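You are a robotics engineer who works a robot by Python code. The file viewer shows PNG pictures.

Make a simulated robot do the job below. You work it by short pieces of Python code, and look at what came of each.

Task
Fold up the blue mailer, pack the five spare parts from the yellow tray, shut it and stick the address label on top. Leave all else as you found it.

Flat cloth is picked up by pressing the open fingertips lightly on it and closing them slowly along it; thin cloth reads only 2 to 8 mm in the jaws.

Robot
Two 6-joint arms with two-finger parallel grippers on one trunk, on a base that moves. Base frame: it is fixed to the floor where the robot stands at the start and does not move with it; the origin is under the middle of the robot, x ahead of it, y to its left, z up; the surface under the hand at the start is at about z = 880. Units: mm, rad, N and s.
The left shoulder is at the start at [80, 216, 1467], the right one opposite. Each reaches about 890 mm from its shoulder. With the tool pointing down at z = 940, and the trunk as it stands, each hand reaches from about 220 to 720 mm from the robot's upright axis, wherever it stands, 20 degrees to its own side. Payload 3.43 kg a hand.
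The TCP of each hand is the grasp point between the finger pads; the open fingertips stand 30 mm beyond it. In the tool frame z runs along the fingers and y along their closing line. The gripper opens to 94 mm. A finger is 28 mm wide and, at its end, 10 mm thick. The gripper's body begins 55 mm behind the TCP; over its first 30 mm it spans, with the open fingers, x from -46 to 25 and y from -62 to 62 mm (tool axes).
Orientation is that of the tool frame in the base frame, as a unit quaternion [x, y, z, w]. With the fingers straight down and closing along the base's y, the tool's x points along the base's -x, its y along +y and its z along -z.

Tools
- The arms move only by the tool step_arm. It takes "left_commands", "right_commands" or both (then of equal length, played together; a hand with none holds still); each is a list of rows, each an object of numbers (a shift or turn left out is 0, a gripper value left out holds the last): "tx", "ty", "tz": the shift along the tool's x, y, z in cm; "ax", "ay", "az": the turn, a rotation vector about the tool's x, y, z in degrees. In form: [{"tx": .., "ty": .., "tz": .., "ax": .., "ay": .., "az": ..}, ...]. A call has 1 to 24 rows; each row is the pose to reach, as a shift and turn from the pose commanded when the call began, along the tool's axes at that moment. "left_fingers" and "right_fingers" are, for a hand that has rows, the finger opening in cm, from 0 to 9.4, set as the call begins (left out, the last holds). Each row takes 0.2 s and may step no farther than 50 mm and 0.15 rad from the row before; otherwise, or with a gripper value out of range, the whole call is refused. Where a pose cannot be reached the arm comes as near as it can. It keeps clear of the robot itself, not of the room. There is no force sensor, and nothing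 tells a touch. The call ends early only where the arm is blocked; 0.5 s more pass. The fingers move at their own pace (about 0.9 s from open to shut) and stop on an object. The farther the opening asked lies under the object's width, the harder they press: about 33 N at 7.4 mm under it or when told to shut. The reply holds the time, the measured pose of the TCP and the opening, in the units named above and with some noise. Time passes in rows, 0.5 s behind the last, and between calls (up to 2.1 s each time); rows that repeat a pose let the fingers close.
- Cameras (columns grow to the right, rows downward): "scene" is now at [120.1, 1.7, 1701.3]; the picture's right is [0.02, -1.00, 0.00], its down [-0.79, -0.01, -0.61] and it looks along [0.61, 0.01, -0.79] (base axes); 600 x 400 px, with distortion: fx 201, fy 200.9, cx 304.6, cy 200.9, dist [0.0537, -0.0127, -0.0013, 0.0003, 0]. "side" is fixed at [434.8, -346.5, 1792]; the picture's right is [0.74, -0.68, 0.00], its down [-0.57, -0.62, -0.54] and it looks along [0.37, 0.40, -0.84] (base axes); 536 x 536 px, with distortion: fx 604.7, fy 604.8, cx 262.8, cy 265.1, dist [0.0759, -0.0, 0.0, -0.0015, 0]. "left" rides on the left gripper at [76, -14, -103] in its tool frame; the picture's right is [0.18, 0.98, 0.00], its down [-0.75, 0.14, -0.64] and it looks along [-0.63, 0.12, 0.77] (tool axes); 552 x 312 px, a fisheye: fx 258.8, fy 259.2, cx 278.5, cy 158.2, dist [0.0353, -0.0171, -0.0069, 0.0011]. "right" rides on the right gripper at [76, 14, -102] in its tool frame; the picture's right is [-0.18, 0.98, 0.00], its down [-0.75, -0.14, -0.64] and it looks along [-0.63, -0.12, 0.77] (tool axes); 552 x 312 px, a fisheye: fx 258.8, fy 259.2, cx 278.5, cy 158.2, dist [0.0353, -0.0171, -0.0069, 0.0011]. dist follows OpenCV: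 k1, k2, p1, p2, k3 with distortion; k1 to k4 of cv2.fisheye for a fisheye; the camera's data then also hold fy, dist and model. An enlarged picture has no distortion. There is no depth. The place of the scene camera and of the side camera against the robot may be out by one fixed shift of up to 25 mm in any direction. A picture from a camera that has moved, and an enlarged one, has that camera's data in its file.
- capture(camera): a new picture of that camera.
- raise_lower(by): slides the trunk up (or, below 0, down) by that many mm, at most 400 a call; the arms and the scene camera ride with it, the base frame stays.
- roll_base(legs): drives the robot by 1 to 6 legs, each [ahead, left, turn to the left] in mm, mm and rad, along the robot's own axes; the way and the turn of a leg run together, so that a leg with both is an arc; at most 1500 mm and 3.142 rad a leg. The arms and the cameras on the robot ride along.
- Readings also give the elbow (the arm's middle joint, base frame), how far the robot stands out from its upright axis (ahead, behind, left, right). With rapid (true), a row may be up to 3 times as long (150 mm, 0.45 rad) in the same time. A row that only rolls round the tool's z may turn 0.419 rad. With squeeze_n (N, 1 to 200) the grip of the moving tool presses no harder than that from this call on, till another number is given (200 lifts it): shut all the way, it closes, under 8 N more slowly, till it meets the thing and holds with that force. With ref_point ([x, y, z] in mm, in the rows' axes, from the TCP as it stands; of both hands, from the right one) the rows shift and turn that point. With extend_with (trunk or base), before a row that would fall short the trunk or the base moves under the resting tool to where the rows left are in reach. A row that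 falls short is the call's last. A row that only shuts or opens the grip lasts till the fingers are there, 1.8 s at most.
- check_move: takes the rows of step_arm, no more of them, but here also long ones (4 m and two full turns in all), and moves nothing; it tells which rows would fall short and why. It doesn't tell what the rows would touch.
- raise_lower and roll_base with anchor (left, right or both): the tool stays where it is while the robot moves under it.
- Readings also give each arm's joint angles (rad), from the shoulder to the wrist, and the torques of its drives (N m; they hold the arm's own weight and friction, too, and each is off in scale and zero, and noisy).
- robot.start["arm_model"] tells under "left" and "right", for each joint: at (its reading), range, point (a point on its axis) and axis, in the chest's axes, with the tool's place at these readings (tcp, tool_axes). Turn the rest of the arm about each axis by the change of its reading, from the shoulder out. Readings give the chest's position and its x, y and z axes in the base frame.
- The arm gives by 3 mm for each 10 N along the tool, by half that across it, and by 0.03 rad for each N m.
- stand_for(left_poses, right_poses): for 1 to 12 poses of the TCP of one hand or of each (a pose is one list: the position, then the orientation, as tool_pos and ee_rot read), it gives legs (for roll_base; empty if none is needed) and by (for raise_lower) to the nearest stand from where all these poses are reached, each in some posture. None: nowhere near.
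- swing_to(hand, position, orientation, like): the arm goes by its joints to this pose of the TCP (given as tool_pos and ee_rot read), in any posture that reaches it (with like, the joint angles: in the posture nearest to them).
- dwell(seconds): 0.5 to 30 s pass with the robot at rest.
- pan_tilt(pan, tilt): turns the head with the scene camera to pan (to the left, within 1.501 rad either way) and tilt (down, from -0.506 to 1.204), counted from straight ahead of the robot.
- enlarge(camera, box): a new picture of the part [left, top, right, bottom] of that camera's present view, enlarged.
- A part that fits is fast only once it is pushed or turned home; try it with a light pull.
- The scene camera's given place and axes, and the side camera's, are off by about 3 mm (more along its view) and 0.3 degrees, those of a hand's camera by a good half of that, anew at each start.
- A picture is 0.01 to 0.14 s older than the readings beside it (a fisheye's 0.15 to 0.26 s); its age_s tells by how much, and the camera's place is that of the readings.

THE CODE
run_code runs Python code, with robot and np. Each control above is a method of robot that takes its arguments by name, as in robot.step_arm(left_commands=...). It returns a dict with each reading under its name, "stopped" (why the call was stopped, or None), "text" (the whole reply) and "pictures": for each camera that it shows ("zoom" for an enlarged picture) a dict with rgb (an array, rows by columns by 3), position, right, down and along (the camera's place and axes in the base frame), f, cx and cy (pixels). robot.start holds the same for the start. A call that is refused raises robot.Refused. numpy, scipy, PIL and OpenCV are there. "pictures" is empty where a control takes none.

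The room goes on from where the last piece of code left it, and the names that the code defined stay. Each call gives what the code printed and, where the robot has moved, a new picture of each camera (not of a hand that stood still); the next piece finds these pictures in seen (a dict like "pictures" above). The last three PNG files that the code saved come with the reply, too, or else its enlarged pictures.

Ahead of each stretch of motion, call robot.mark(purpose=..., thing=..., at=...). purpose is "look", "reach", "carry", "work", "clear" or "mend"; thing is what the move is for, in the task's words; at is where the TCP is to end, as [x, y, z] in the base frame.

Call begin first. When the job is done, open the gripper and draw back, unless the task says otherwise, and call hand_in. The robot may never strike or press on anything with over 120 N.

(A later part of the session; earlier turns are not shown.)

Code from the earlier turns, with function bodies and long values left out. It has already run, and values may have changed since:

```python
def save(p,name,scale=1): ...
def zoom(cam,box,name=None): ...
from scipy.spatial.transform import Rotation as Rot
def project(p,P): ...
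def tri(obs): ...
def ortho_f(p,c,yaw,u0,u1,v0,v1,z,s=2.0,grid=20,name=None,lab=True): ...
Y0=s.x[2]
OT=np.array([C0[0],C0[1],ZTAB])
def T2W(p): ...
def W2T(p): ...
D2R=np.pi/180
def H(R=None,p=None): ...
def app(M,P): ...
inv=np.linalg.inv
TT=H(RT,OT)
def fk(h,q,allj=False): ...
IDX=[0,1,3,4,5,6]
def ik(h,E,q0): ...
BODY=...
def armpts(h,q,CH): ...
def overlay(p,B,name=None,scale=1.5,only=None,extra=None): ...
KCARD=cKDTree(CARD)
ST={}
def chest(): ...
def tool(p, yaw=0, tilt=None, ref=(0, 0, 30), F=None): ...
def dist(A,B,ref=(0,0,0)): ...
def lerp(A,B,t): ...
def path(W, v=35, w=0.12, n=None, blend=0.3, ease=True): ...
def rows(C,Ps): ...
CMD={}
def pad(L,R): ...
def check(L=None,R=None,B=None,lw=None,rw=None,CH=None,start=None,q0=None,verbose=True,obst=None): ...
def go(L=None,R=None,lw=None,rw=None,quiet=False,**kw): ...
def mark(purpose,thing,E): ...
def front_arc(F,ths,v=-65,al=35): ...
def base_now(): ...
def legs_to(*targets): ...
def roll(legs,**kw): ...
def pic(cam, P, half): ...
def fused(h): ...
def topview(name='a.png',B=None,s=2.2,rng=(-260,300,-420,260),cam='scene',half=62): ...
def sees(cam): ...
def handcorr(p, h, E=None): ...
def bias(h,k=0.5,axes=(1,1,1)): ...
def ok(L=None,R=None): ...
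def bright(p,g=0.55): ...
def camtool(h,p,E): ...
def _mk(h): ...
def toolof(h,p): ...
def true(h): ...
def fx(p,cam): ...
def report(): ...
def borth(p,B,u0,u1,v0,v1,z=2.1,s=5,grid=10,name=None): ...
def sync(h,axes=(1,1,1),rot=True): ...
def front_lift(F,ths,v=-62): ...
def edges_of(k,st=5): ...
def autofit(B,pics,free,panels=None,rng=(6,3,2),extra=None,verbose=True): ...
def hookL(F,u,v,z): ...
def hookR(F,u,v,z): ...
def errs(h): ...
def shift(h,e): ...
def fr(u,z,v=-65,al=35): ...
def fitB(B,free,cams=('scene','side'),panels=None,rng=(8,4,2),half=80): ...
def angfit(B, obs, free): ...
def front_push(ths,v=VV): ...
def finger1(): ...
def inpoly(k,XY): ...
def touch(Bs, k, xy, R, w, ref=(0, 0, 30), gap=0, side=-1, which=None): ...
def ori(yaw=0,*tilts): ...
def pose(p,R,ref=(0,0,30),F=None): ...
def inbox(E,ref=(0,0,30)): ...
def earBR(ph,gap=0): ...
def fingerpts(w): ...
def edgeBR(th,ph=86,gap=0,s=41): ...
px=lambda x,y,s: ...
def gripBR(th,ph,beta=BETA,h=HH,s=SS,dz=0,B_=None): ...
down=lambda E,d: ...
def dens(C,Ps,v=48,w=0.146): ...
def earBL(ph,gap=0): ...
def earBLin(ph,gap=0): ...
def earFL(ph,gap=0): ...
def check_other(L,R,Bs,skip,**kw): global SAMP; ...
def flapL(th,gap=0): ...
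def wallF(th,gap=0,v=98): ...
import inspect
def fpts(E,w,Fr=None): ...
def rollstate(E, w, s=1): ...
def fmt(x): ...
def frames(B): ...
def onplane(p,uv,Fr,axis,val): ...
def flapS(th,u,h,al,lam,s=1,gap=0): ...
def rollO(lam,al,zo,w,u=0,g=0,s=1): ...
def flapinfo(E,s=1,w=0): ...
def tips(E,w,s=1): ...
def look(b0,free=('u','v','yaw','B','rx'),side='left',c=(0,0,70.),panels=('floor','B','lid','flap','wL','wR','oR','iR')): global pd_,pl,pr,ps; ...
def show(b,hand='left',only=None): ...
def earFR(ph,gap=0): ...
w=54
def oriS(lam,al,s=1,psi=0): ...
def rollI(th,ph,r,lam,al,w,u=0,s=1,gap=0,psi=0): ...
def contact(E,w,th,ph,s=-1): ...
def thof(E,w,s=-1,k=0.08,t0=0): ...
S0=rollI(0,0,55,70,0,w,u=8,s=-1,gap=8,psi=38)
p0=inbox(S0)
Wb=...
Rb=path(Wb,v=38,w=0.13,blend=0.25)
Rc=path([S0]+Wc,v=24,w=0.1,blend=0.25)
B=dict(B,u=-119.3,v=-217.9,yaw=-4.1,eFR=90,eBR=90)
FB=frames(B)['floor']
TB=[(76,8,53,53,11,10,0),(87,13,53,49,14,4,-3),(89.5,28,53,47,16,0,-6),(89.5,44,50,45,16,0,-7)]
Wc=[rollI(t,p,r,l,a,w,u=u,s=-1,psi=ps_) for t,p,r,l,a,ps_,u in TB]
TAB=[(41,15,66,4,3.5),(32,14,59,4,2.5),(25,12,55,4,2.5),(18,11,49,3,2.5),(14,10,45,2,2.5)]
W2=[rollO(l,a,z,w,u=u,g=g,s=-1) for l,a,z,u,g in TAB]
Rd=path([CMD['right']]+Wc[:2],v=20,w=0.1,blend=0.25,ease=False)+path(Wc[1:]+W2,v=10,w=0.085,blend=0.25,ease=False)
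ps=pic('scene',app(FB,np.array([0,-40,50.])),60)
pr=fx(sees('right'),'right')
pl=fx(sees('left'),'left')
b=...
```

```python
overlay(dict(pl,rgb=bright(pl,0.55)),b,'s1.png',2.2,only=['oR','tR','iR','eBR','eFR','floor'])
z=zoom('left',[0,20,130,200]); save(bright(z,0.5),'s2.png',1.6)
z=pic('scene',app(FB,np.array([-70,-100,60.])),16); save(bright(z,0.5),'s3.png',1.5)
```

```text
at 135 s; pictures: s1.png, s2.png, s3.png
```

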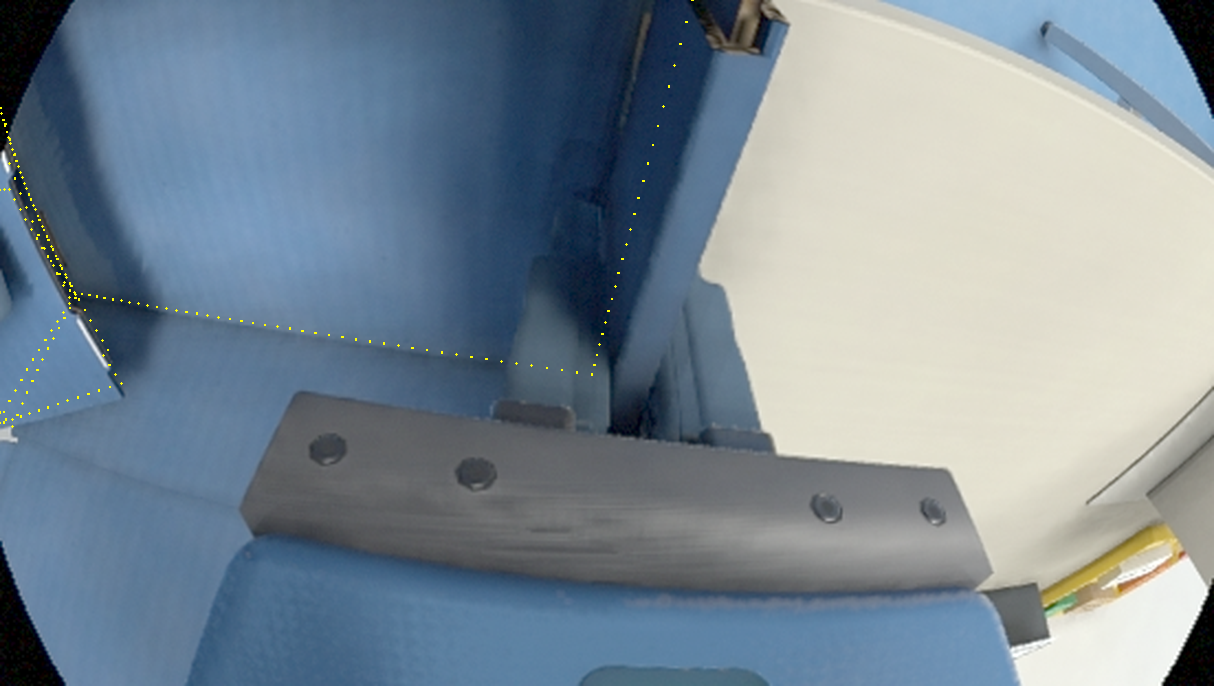

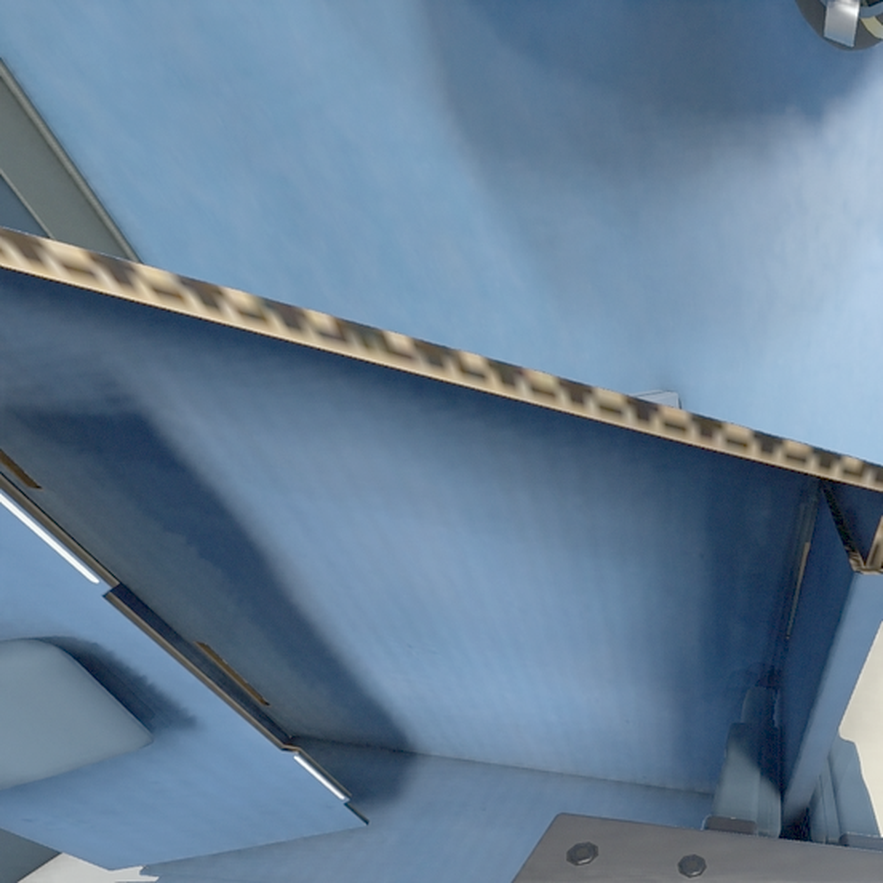

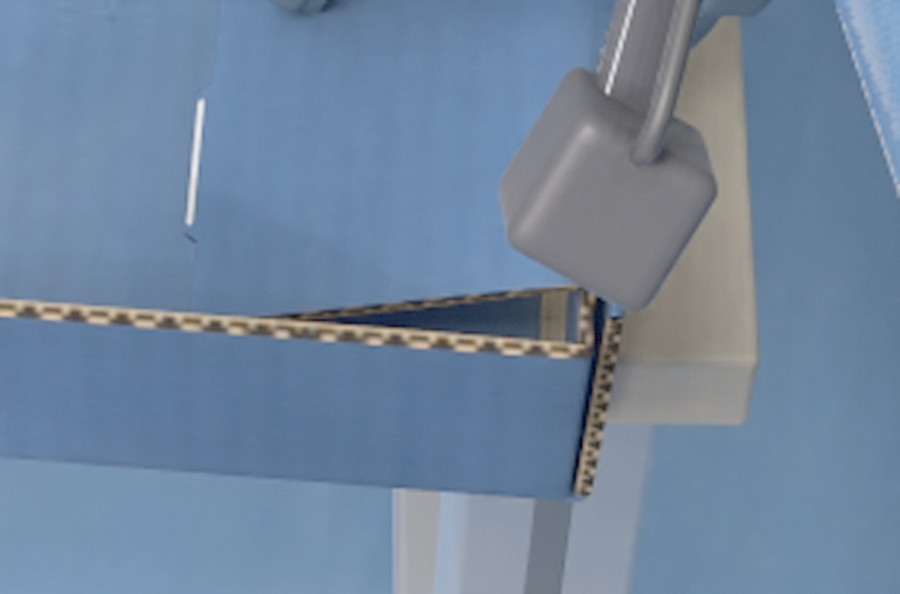

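```python
B=dict(B,u=-119.6,v=-218.2,yaw=-4.05); FB=frames(B)['floor']
w=48
TAB=[(9,9,42,1,4.5),(5,8,37,1,7),(2,8,32,0,11),(0,8,28,0,15),(0,8,25,0,w/2-6.5)]
W2=[rollO(l,a,z,w,u=u,g=g,s=-1) for l,a,z,u,g in TAB]
R=path([CMD['right']]+W2,v=8,w=0.08)
for E in R: a,o=rollstate(E,w,-1); print(tips(E,w,-1),fmt(a),fmt(o))
print(ok(None,R)); check_other(None,R,dict(B,oR=90),['oR','tR','iR'],rw=w)
mark('work','right side wall of the mailer',R[-1])
go(None,R,rw=w)
pr=fx(sees('right'),'right'); overlay(dict(pr,rgb=bright(pr,0.6)),dict(B,oR=90,tR=80,iR=80),'s3.png',2,only=['oR','tR','iR','F','floor','B'])
```

```text
((-0.2, -76.3, 55.3), (1.6, -129.7, 44.2)) (125.0, 49.8, -13.9) (1.4, 58.1)
((-0.1, -80.2, 48.6), (1.1, -134.2, 40.9)) (133.5, 50.1, -13.9) (4.9, 59.3)
((0.1, -83.7, 40.6), (0.8, -138.1, 36.3)) (141.5, 52.8, -13.7) (7.7, 54.4)
((-0.2, -88.1, 33.3), (0.1, -142.7, 31.6)) (149.5, 55.6, -14.0) (11.5, 49.5)
((-0.0, -92.9, 27.1), (0.0, -147.5, 27.0)) (156.5, 58.4, -13.9) (15.8, 44.8)
((0.0, -94.6, 25.0), (0.0, -149.2, 25.0)) (159.0, 59.5, -13.9) (17.5, 42.8)
True
n=6 arm-arm 118.32@2; left -dq -0.03@0; left body-box 12.71@0 tL; left body-z 89.69@0; left fing-box 0.3@0 oL; left jointmargin 0.48@0 j5; left tip-z 7.05@0; right -dq -0.06@1; right body-box 29.93@5 eFR; right body-z 105.69@5; right fing-box 5.65@0 eFR; right jointmargin 0.42@3 j5; right tip-z 23.05@5
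left tip [-107.1  -96.7   18.2] err [ 3.  -0.7  9.2] rot err [ 0.08 -0.76  0.51] w 12.5 tq [0.79, 2.88, 0.89, 0.38, -0.11, 0.99, -0.04]
right tip [-129.4 -341.3   25.7] err [-1.1  0.2  0.7] rot err [-0.27  0.17  1.08] w 48.4 tq [0.54, 14.68, -0.09, 5.99, -0.79, 0.16, -0.01]
at 136 s; pictures: scene, right, side, s3.png
```

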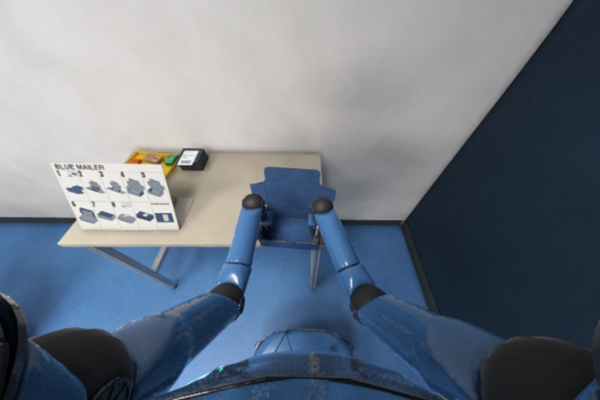

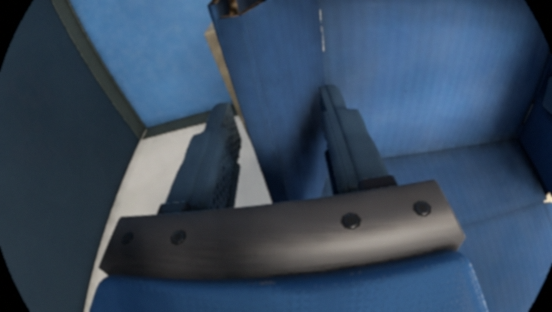

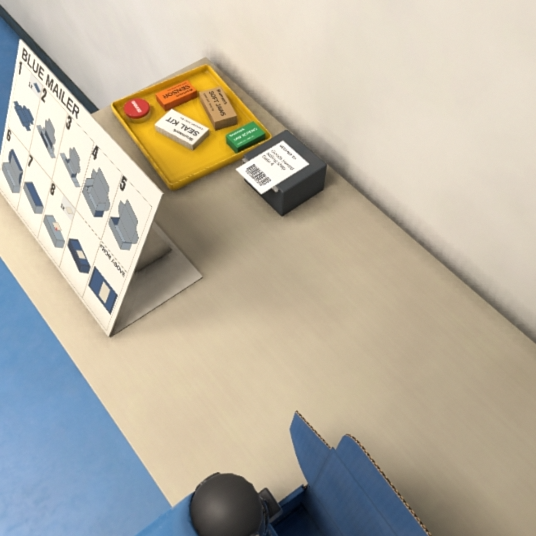

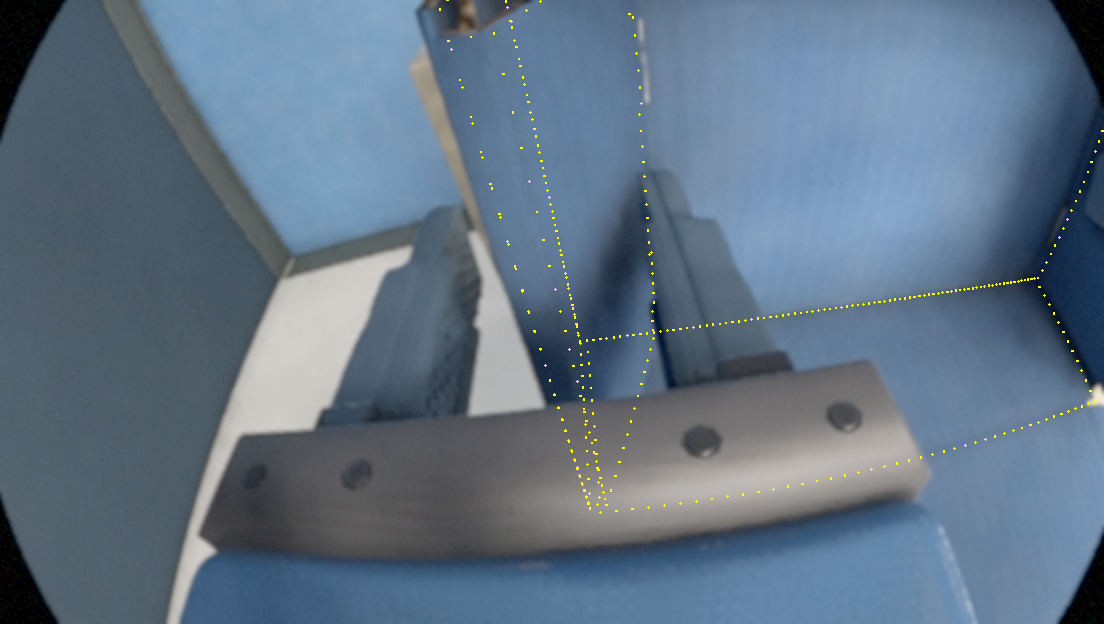

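```python
C=CMD['right']; E=H(None,FB[:3,:3]@np.array([0,-0.5,-6]))@C; E2=H(None,FB[:3,:3]@np.array([0,-0.5,-16]))@C
mark('work','right side wall of the mailer',E)
go(None,path([C,E],n=3)+[E]*3+path([E,E2],n=3),rw=0)
z=pic('right',app(FB,np.array([-42,-120,2.])),30); save(bright(z,0.5),'s1.png',1.6)
pr=fx(sees('right'),'right'); save(dict(pr,rgb=bright(pr,0.55)),'s3.png',2)
ps=pic('scene',app(FB,np.array([0,0,40.])),45); save(bright(ps,0.6),'s2.png',1.8)
```

```text
left tip [-107.   -96.5   18.1] err [ 3.2 -0.5  9.1] rot err [ 0.07 -0.81  0.62] w 12.5 tq [0.64, 2.14, 0.72, -0.03, 0.08, -0.32, -0.06]
right tip [-127.  -341.1   21.7] err [ 1.4  0.9 12.7] rot err [-0.17 -0.1   0.72] w 12.9 tq [-0.12, 2.76, -0.12, -1.62, -0.51, 0.27, -0.22]
at 138 s; pictures: scene, right, side, s1.png, s3.png, s2.png
```

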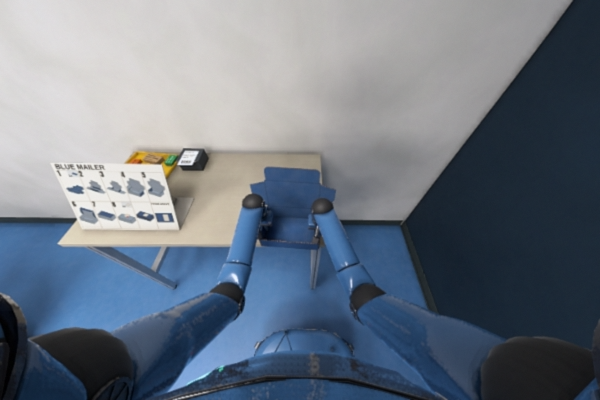

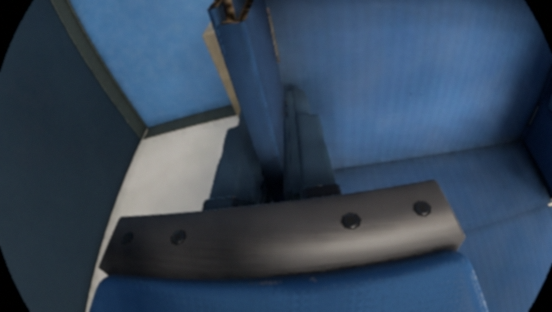

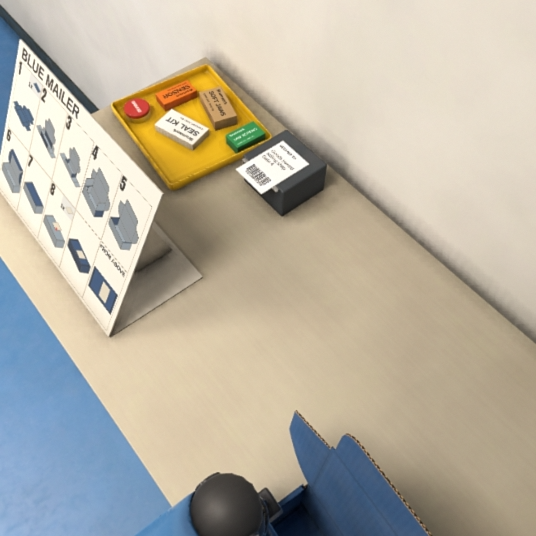

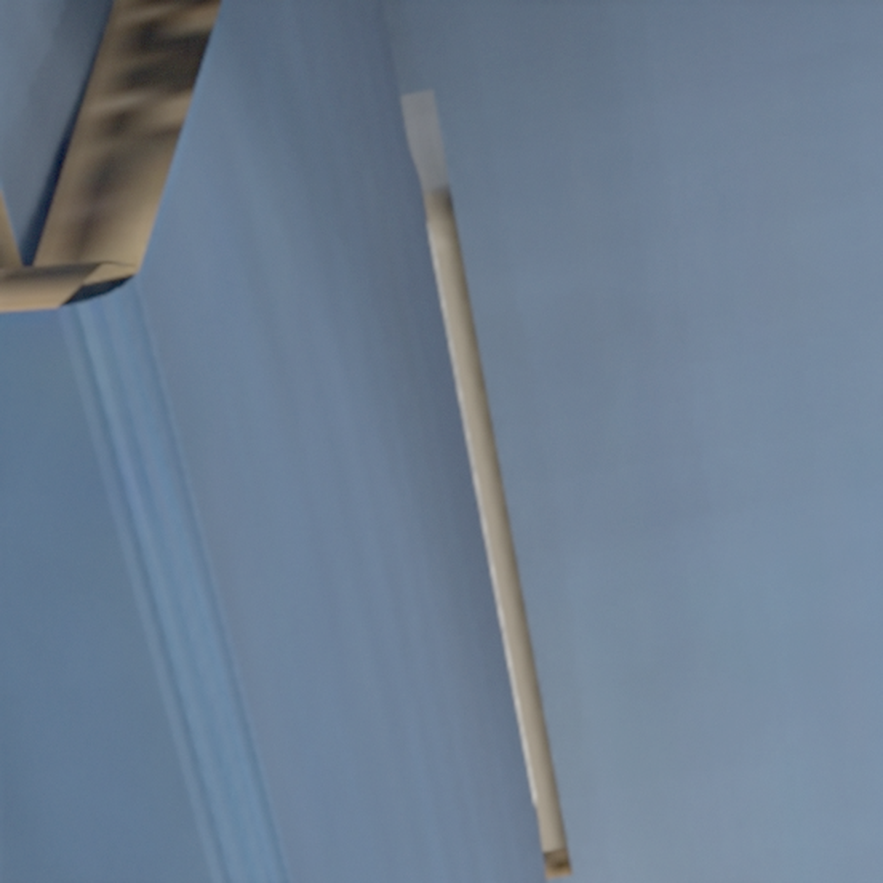

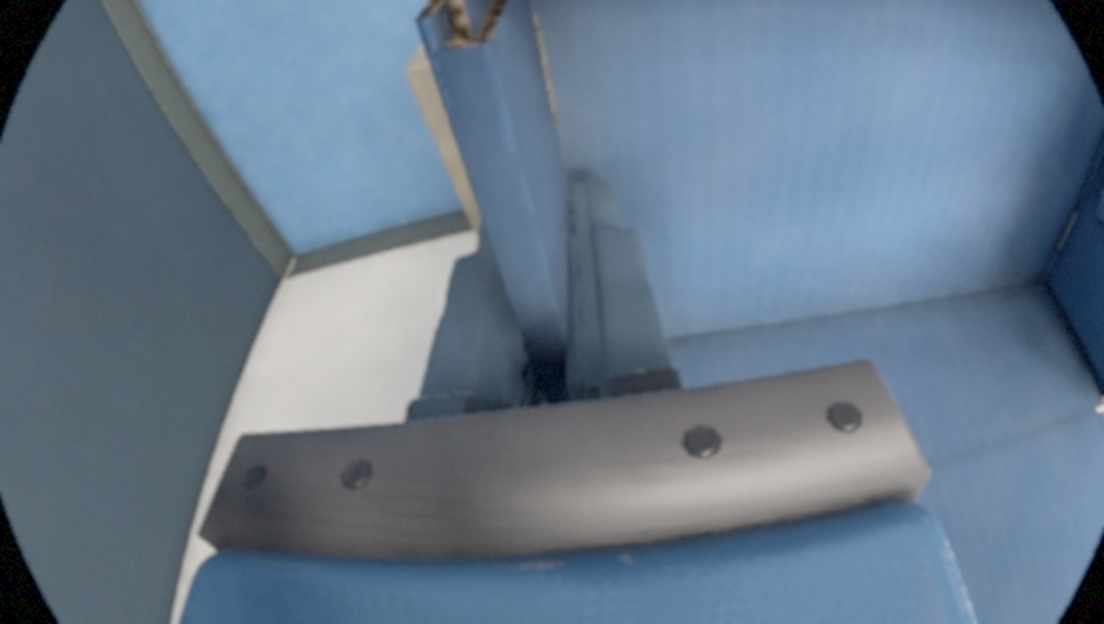

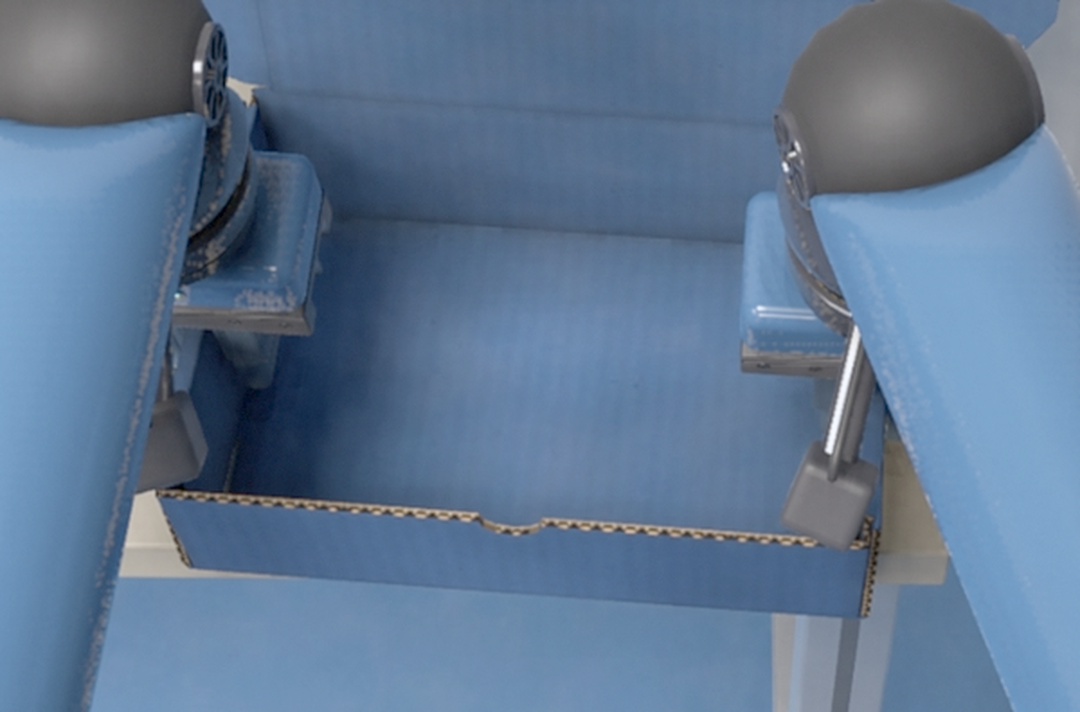

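```python
ct=T2W(np.array([330,610,20.]))
pt1=pic('side',ct,90); save(pt1,'s1.png',2)
pt2=pic('scene',ct,36); save(pt2,'s2.png',1.8)
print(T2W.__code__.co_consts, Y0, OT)
I=ortho_f(pt1,OT[:2],Y0,180,460,420,800,OT[2]+25,s=3,grid=20,name='s3.png')
```

```text
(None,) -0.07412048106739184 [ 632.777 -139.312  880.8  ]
at 138 s; pictures: s1.png, s2.png, s3.png
```

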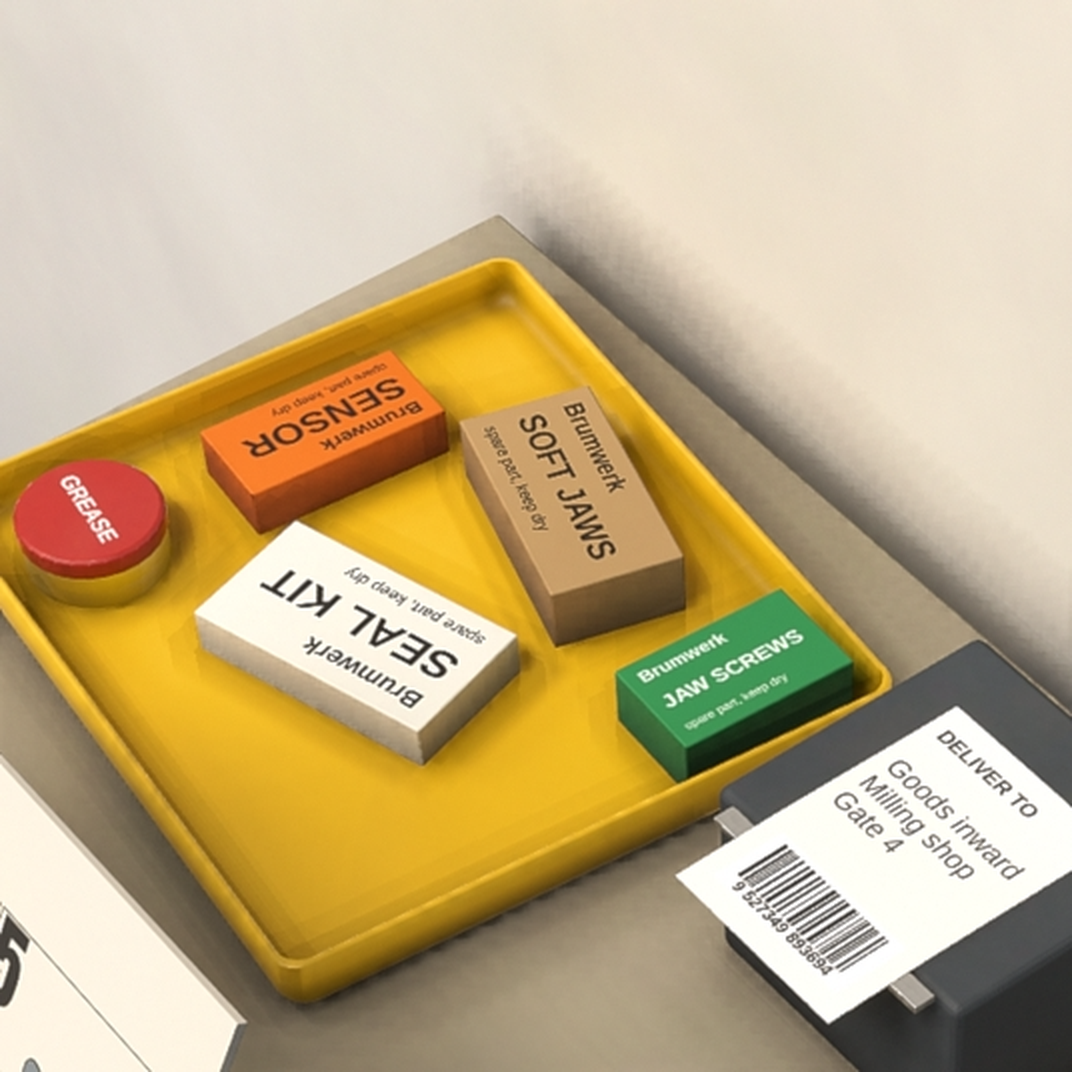

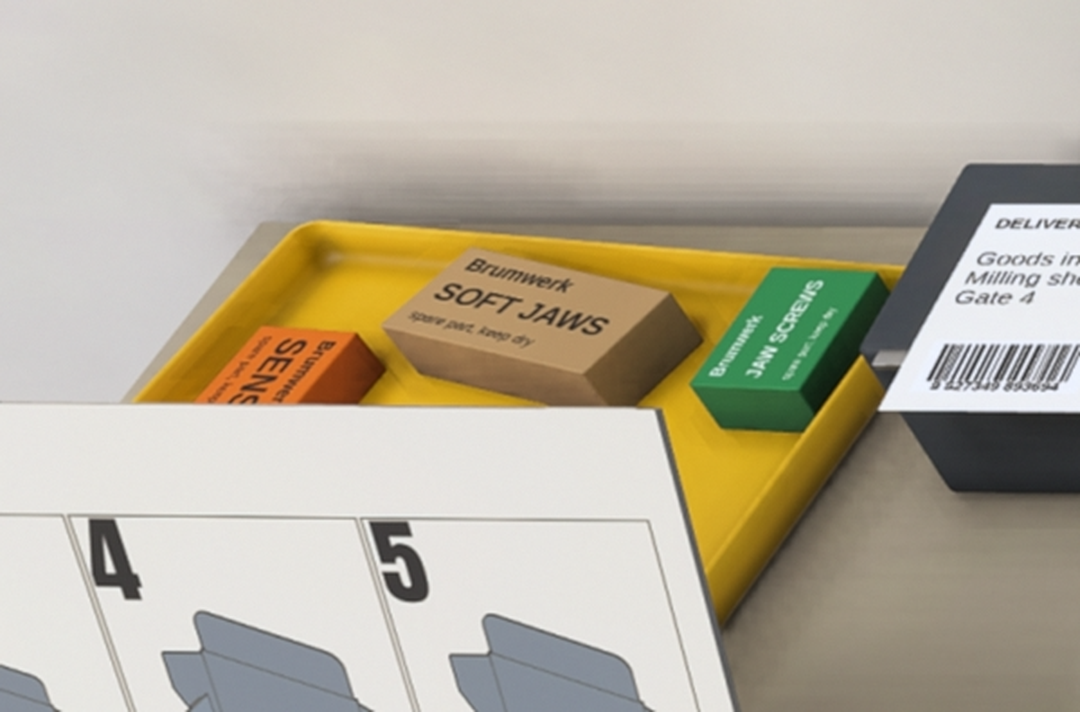

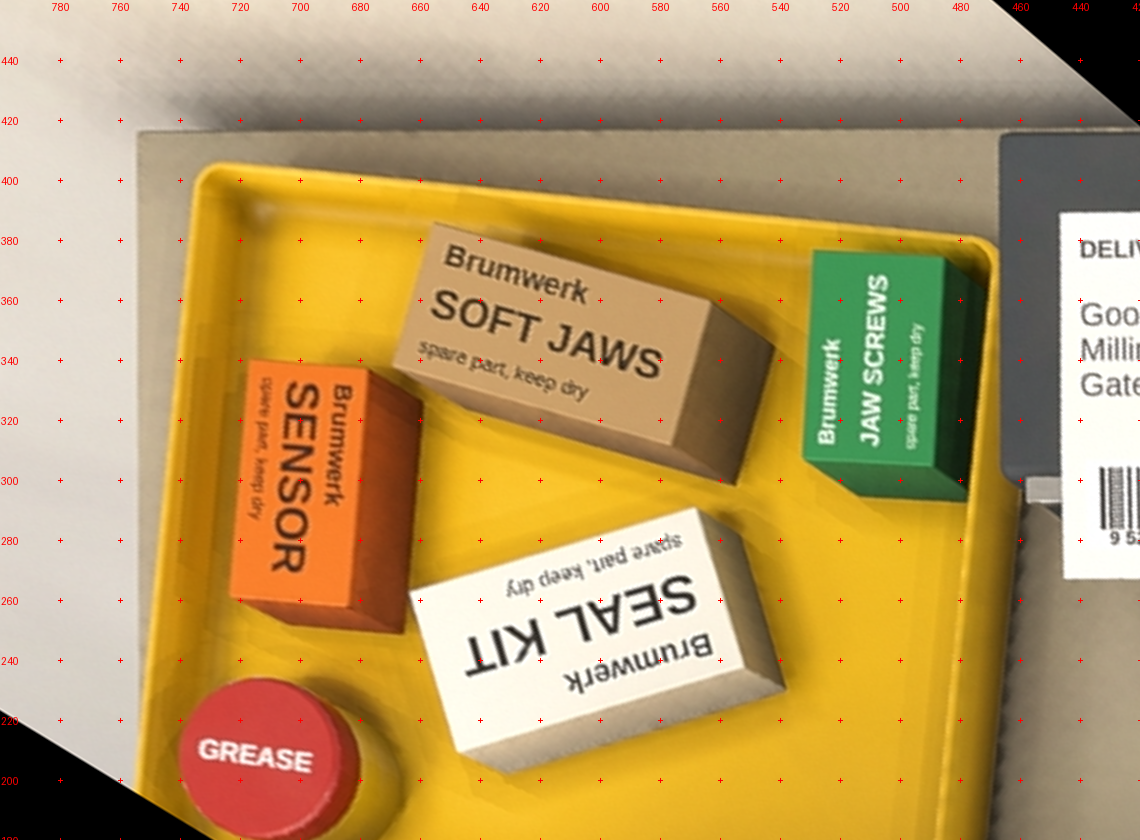

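```python
from scipy.optimize import least_squares
S=lambda x,y:px(x,y,2); Cn=lambda x,y:px(x,y,1.8)
for a,b_ in [((459,423),(383,327)),((589,386),(471,249)),((684,553),(671,293)),((551,596),(587,376)),((685,606),(702,337)),((615,673),(692,385)),((779,589),(772,267)),((852,658),(879,272)),((686,745),(800,391)),((619,718),(719,429)),((391,350),(259,326)),((444,411),(357,332)),((448,451),(385,369))]:
    X,res=tri([(pt1,S(*a)),(pt2,Cn(*b_))]); print(np.round(W2T(X),1),res)
def boxpts(x,z0):
    u,v,yw,Lx,Wy,h=x; c,s=np.cos(yw*D2R),np.sin(yw*D2R); P=[]
    for z in (z0+h,z0):
        for a,b_ in((1,1),(1,-1),(-1,-1),(-1,1)): P.append([u+c*a*Lx/2-s*b_*Wy/2,v+s*a*Lx/2+c*b_*Wy/2,z])
    return np.array(P)
def fitbox(x0,obs,z0=2.5):
    # obs: list of (pic,uv); corners matched to the nearest model corner
    idx=[int(np.argmin(np.linalg.norm(project(p,np.array([T2W(q) for q in boxpts(x0,z0)]))-np.array(uv),axis=1)+np.where((np.arange(8)<4)==top,0,1e6))) for p,uv,top in obs]
    f=lambda x: np.concatenate([project(p,T2W(boxpts(x,z0)[i]))-np.array(uv) for (p,uv,_),i in zip(obs,idx)])
    s=least_squares(f,x0); print(np.round(s.x,1),idx,'rms',round(float(np.sqrt(np.mean(s.fun**2))),2)); return s.x
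O=lambda T_,B_: [(pt1,S(*q),True) for q in T_]+[(pt1,S(*q),False) for q in B_]
PARTS={}
PARTS['SOFT JAWS']=fitbox([345,610,75,95,50,33],O([(459,423),(589,386),(684,553),(551,596)],[(556,645),(685,606)]))
PARTS['JAW SCREWS']=fitbox([338,508,-3,70,44,26],O([(615,673),(779,589),(852,658),(686,745)],[(619,718)]))
PARTS['SENSOR']=fitbox([298,700,-5,80,40,26],O([(201,430),(391,350),(444,411),(252,495)],[(259,532),(448,451)]))
PARTS['SEAL KIT']=fitbox([252,610,106,100,56,20],O([(194,613),(297,520),(518,637),(417,733)],[(423,765),(520,671)]))
```

```text
[333.7 664.6  31.6] [2. 2.]
[383.7 654.2  29.2] [2.5 2.5]
[358.4 562.5  29.3] [1.8 1.8]
[309.1 574.1  29.6] [1.6 1.6]
[354.6 558.6   9.6] [2.2 2.2]
[304.2 530.4  29.9] [1.9 1.9]
[372.3 526.3  31.3] [2.1 2.1]
[372.6 485.   29.3] [1.4 1.4]
[304.2 489.8  27.4] [1.5 1.5]
[306.2 533.6   4.8] [2.3 2.3]
[341.  720.9  24.7] [3. 3.]
[336.1 678.7  26.6] [2.4 2.4]
[336.3 679.7   7.1] [2.5 2.5]
[347.8 614.1  74.5  94.9  50.1  24.5] [0, 1, 2, 3, 7, 6] rms 0.43
[341.4 510.   -2.3  69.7  42.4  21.8] [3, 0, 1, 2, 7] rms 0.27
[301.6 704.7  -5.5  79.3  39.9  18.3] [3, 0, 1, 2, 6, 5] rms 0.23
[253.3 613.1 106.3 100.6  55.9  16.1] [0, 1, 2, 3, 7, 6] rms 0.35
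at 138 s; pictures: none, as the robot has not moved
```

```python
am=robot.start['arm_model']
print(am['left'] if len(str(am['left']))<3000 else str(am['left'])[:3000])
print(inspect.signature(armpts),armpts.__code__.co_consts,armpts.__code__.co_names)
print({k:(np.shape(v),np.round(np.min(v,0)),np.round(np.max(v,0))) for k,v in BODY.items()})
print(type(KCARD),np.round(KCARD.data.min(0)),np.round(KCARD.data.max(0)),len(KCARD.data))
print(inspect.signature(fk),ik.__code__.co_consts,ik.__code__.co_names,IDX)
print(W2T(chest()[:3,3]),base_now(),ST['stands out'])
```

```text
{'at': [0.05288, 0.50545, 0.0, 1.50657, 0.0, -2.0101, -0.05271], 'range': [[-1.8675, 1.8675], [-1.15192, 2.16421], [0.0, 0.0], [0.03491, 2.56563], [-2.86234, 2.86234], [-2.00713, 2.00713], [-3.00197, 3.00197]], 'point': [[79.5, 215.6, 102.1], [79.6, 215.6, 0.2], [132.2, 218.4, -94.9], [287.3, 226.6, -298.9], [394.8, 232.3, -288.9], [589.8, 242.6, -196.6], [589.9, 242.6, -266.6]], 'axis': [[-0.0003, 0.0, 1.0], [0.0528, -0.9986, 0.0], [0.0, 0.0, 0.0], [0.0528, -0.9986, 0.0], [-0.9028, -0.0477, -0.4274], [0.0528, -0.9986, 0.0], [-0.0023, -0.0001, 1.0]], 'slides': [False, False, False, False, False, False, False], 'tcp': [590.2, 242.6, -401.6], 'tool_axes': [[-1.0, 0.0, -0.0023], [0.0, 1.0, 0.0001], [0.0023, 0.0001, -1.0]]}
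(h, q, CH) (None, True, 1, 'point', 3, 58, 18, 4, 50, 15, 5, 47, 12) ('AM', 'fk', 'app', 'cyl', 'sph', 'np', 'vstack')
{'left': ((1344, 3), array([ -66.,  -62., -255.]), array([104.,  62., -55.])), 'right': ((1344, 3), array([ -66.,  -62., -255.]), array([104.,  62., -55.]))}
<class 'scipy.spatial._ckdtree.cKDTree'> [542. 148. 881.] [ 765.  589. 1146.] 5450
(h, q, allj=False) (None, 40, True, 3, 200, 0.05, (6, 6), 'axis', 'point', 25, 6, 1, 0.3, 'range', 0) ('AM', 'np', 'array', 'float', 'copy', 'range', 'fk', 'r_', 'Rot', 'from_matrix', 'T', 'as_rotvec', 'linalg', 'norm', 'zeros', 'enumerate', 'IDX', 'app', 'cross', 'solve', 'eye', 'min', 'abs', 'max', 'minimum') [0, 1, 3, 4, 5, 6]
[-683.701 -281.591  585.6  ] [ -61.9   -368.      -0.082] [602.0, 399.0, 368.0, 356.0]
at 138 s; pictures: none, as the robot has not moved
```

```python
KT=app(inv(TT),KCARD.data); print(KT.min(0).round(),KT.max(0).round())
s=KT[np.abs(KT[:,1]-500)<6]; print(np.round(s[::8][:,[0,2]]).tolist())
CH0=chest()
def chest_at(u,v,hd,dz=0):
    return TT@H(Rot.from_euler('z',hd,degrees=True).as_matrix(),[u,v,586+dz])
def armclear(h,E,CH,q0):
    q,err,mg=ik(h,inv(CH)@E,q0)[:3]
    ap=armpts(h,q,CH); bp=app(E,BODY[h])
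    return q,err,mg,min(KCARD.query(ap)[0].min(),KCARD.query(bp)[0].min())
q0=np.array(ST['left_joint angles'])
r=ik('left',inv(CH0)@CMD['left'],q0); print(r)
for dz in (42,):
  for ush in (-180,-210,-240,-270,-300):
    out=[]
    for R_ in (460,480,500,520,540,550,560):
        CH=chest_at(ush-79.5,500-215.6,0,dz)
        row=[]
        for z in (7,60,130):
            E=tool([ush+R_,500,z]); q,err,mg,c=armclear('left',E,CH,np.array([0,0.6,0,0.6,0,-1.2,0.]))
            row.append(int(c) if np.max(np.abs(err))<1 else 'X')
        out.append((int(ush+R_),row))
    print(dz,ush,out)
```

```text
[-113.  294.    0.] [ 79. 722. 265.]
[[-113.0, 0.0], [-86.0, 48.0], [-58.0, 96.0], [-31.0, 145.0], [-3.0, 193.0], [24.0, 241.0], [-103.0, 18.0], [-75.0, 66.0], [-48.0, 114.0], [-20.0, 163.0], [7.0, 211.0], [35.0, 259.0], [-89.0, 0.0], [-57.0, 0.0], [-25.0, 0.0], [7.0, 0.0], [39.0, 0.0], [71.0, 0.0]]
(array([-0.056,  0.293,  0.   ,  1.361,  0.002, -1.519, -0.012]), np.float64(0.00021557592489186372), array([1.812, 1.445, 1.205, 2.86 , 0.488, 2.99 ]))
42 -180 [(280, [3, 1, 3]), (300, [5, 3, 3]), (320, [3, 3, 3]), (340, [7, 6, 6]), (360, [35, 17, 17]), (370, [54, 28, 24]), (380, [83, 43, 34])]
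42 -210 [(250, [1, 1, 1]), (270, [5, 3, 1]), (290, [5, 4, 1]), (310, [3, 4, 5]), (330, [20, 11, 19]), (340, [39, 23, 26]), (350, [65, 36, 31])]
42 -240 [(220, [1, 1, 0]), (240, [2, 2, 1]), (260, [5, 2, 1]), (280, [4, 4, 2]), (300, [3, 2, 14]), (310, [21, 12, 22]), (320, [45, 23, 30])]
42 -270 [(190, [0, 1, 3]), (210, [0, 2, 3]), (230, [0, 1, 3]), (250, [2, 3, 3]), (270, [1, 3, 10]), (280, [5, 5, 17]), (290, [25, 10, 24])]
42 -300 [(160, [1, 1, 8]), (180, [2, 1, 6]), (200, [0, 0, 6]), (220, [0, 2, 8]), (240, [1, 2, 11]), (250, [5, 3, 16]), (260, [13, 4, 19])]
at 138 s; pictures: none, as the robot has not moved
```

```python
B=dict(B,oR=90,tR=90,iR=90,B=83.6,F=84); FB=frames(B)['floor']
z1=pic('left',app(FB,np.array([42,-120,4.])),24); z2=pic('right',app(FB,np.array([42,120,4.])),24)
save(bright(z1,0.45),'s1.png',1.6); save(bright(z2,0.45),'s2.png',1.6)
za=pic('left',app(FB,np.array([-76,123.5,76.])),36); zb=pic('right',app(FB,np.array([-76,-123.5,76.])),36)
save(np.hstack([bright(za,0.6),bright(zb,0.6)]),'s3.png',1.1)
```

```text
at 138 s; pictures: s1.png, s2.png, s3.png
```

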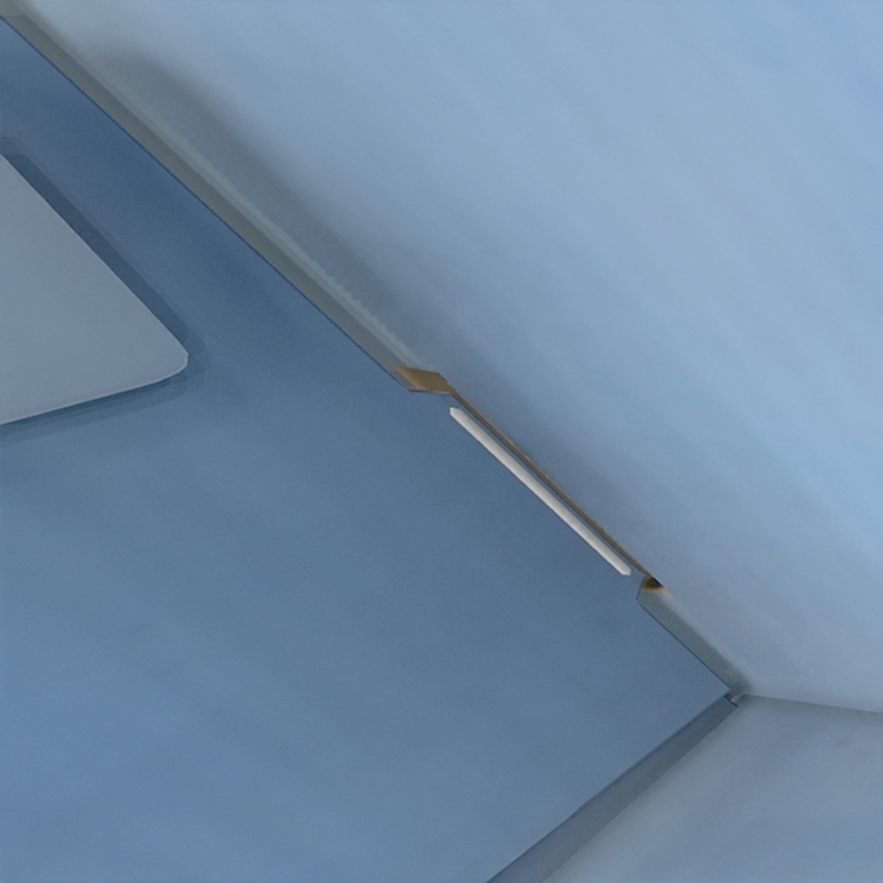

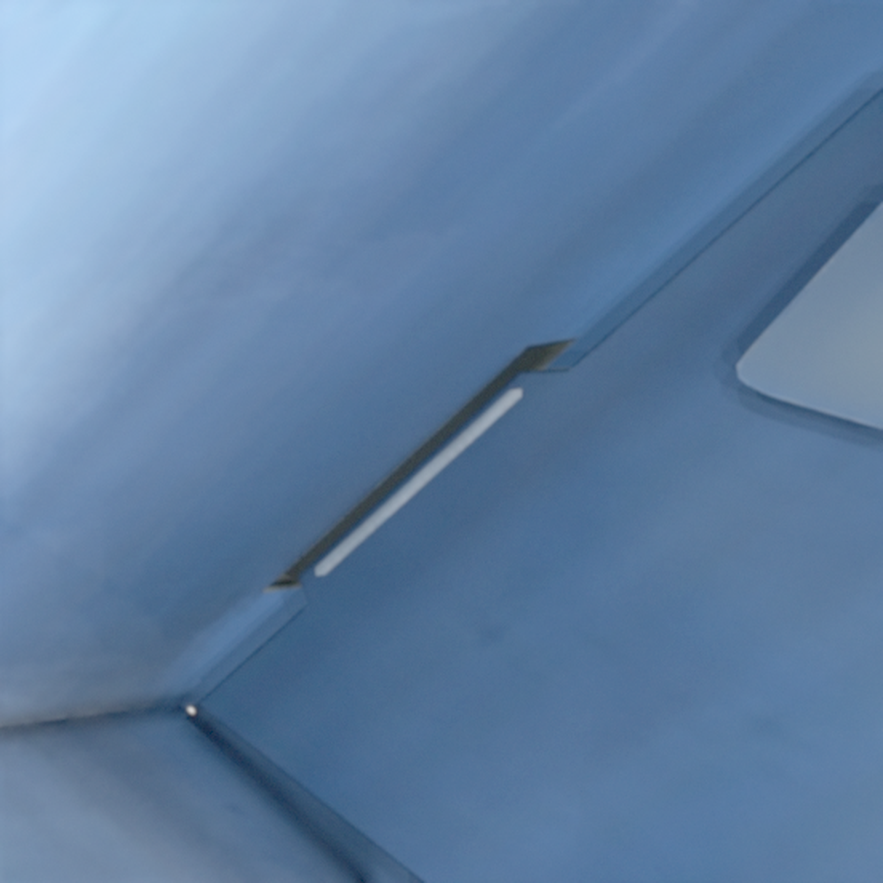

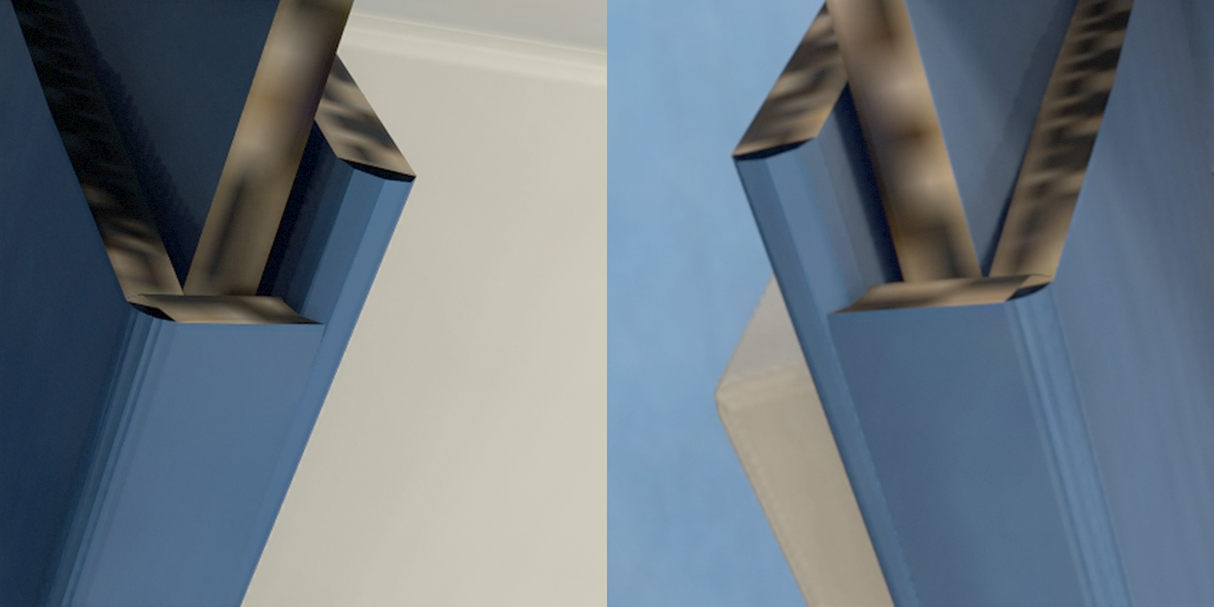

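```python
def op(p,xy,sc,axis,val): return np.round(onplane(p,px(xy[0],xy[1],sc),FB,axis,val),2)
# left wall, rear tab, seen by right camera (z2)
sl=[op(z2,q,1.6,2,2.) for q in [(527,346),(275,580)]]; print('slot near edge',sl)
print('slot far corner',op(z2,(573,339),1.6,2,2.),op(z2,(297,590),1.6,2,2.))
for dv in (1.0,1.8):
    v=sl[0][1]+dv; print(dv,'tab bottom',op(z2,(522,372),1.6,1,v),'wall bottom',op(z2,(568,370),1.6,1,v),op(z2,(700,255),1.6,1,v),'stripe',op(z2,(518,394),1.6,1,v))
sl=[op(z1,q,1.6,2,2.) for q in [(440,374),(668,590)]]; print('R slot near edge',sl, 'far',op(z1,(395,366),1.6,2,2.))
for dv in (1.0,1.8):
    v=sl[0][1]-dv; print(dv,'tab bottom',op(z1,(449,393),1.6,1,v),'wall bottom',op(z1,(410,390),1.6,1,v),op(z1,(200,192),1.6,1,v),'stripe',op(z1,(455,412),1.6,1,v))
print('strip L',[op(za,q,1.1,0,-76.5+d) for d in (0,) for q in [(175,322),(322,324),(139,295),(282,297),(128,302)]],op(za,(415,177),1.1,0,-81))
w0=za['rgb'].shape[1]*1.1
print('strip R',[op(zb,(q[0]-w0,q[1]),1.1,0,-76.5) for q in [(1005,302),(829,314),(1043,274),(872,283),(1055,280)]],op(zb,(733-w0,156),1.1,0,-81))
```

```text
slot near edge [array([ 28.06, 120.88,   2.  ]), array([ 59.61, 120.95,   2.  ])]
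slot far corner [ 28.02 125.07   2.  ] [ 61.96 125.1    2.  ]
1.0 tab bottom [ 30.8  121.88   2.92] wall bottom [ 28.92 121.88   5.73] [ 16.14 121.88   5.94] stripe [ 32.68 121.88   4.24]
1.8 tab bottom [ 31.23 122.68   2.45] wall bottom [ 29.34 122.68   5.27] [ 16.51 122.68   5.48] stripe [ 33.11 122.68   3.77]
R slot near edge [array([  29.16, -118.55,    2.  ]), array([  61.39, -118.53,    2.  ])] far [  29.07 -123.      2.  ]
1.0 tab bottom [  31.73 -119.55    2.22] wall bottom [  29.87 -119.55    4.86] [   7.3  -119.55    4.55] stripe [  33.65 -119.55    3.29]
1.8 tab bottom [  32.17 -120.35    1.74] wall bottom [  30.3  -120.35    4.38] [   7.65 -120.35    4.08] stripe [  34.1  -120.35    2.81]
strip L [array([-76.5 , 118.1 ,  87.15]), array([-76.5 , 122.87,  84.5 ]), array([-76.5 , 117.23,  85.63]), array([-76.5 , 121.92,  82.95]), array([-76.5 , 116.83,  86.41])] [-81.   122.94  87.11]
strip R [array([ -76.5 , -119.92,   85.2 ]), array([ -76.5 , -125.32,   83.2 ]), array([ -76.5 , -118.97,   83.51]), array([ -76.5 , -124.32,   81.23]), array([ -76.5 , -118.57,   84.22])] [ -81.   -126.02   84.7 ]
at 138 s; pictures: none, as the robot has not moved
```

```python
def mv(E,d): return H(None,FB[:3,:3]@np.array(d,float))@E
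CL,CR=CMD['left'],CMD['right']
seq=[(1.5,5),(3,9),(5,9),(7,9),(7.5,9),(7.5,5),(7.5,1),(7.5,-2),(7.5,-4),(7.5,-4)]
L=[mv(CL,[0,o,z]) for o,z in seq]; R=[mv(CR,[0,-o,z*1.2 if z>0 else z*0.5]) for o,z in seq]
print(inbox(L[-1]),inbox(R[-1]))
mark('work','tabs of the mailer\'s side walls',L[-1])
go(L,R,lw=16,rw=16)
def tabpics():
    global z1,z2,za,zb
    z1=pic('left',app(FB,np.array([42,-120,4.])),24); z2=pic('right',app(FB,np.array([42,120,4.])),24)
    save(np.hstack([bright(z1,0.45),bright(z2,0.45)]),'s1.png',1.1)
    za=pic('left',app(FB,np.array([-76,123.5,76.])),36); zb=pic('right',app(FB,np.array([-76,-123.5,76.])),36)
    save(np.hstack([bright(za,0.6),bright(zb,0.6)]),'s3.png',1.1)
tabpics()
```

```text
[  0.8 130.    5. ] [   0.  -131.6    7. ]
left tip [-106.   -93.3    9.5] err [ 3.6 -4.8  4.5] rot err [ 0.04 -0.42  0.74] w 17.8 tq [8.76, 6.91, 0.91, 4.87, -3.08, 0.16, -0.28]
right tip [-125.4 -343.8   12.9] err [3.5 5.7 5.9] rot err [-0.26 -0.26  1.01] w 18.3 tq [7.11, 5.57, -0.4, 1.08, -3.18, -1.69, -0.22]
at 140 s; pictures: scene, right, left, side, s1.png, s3.png
```

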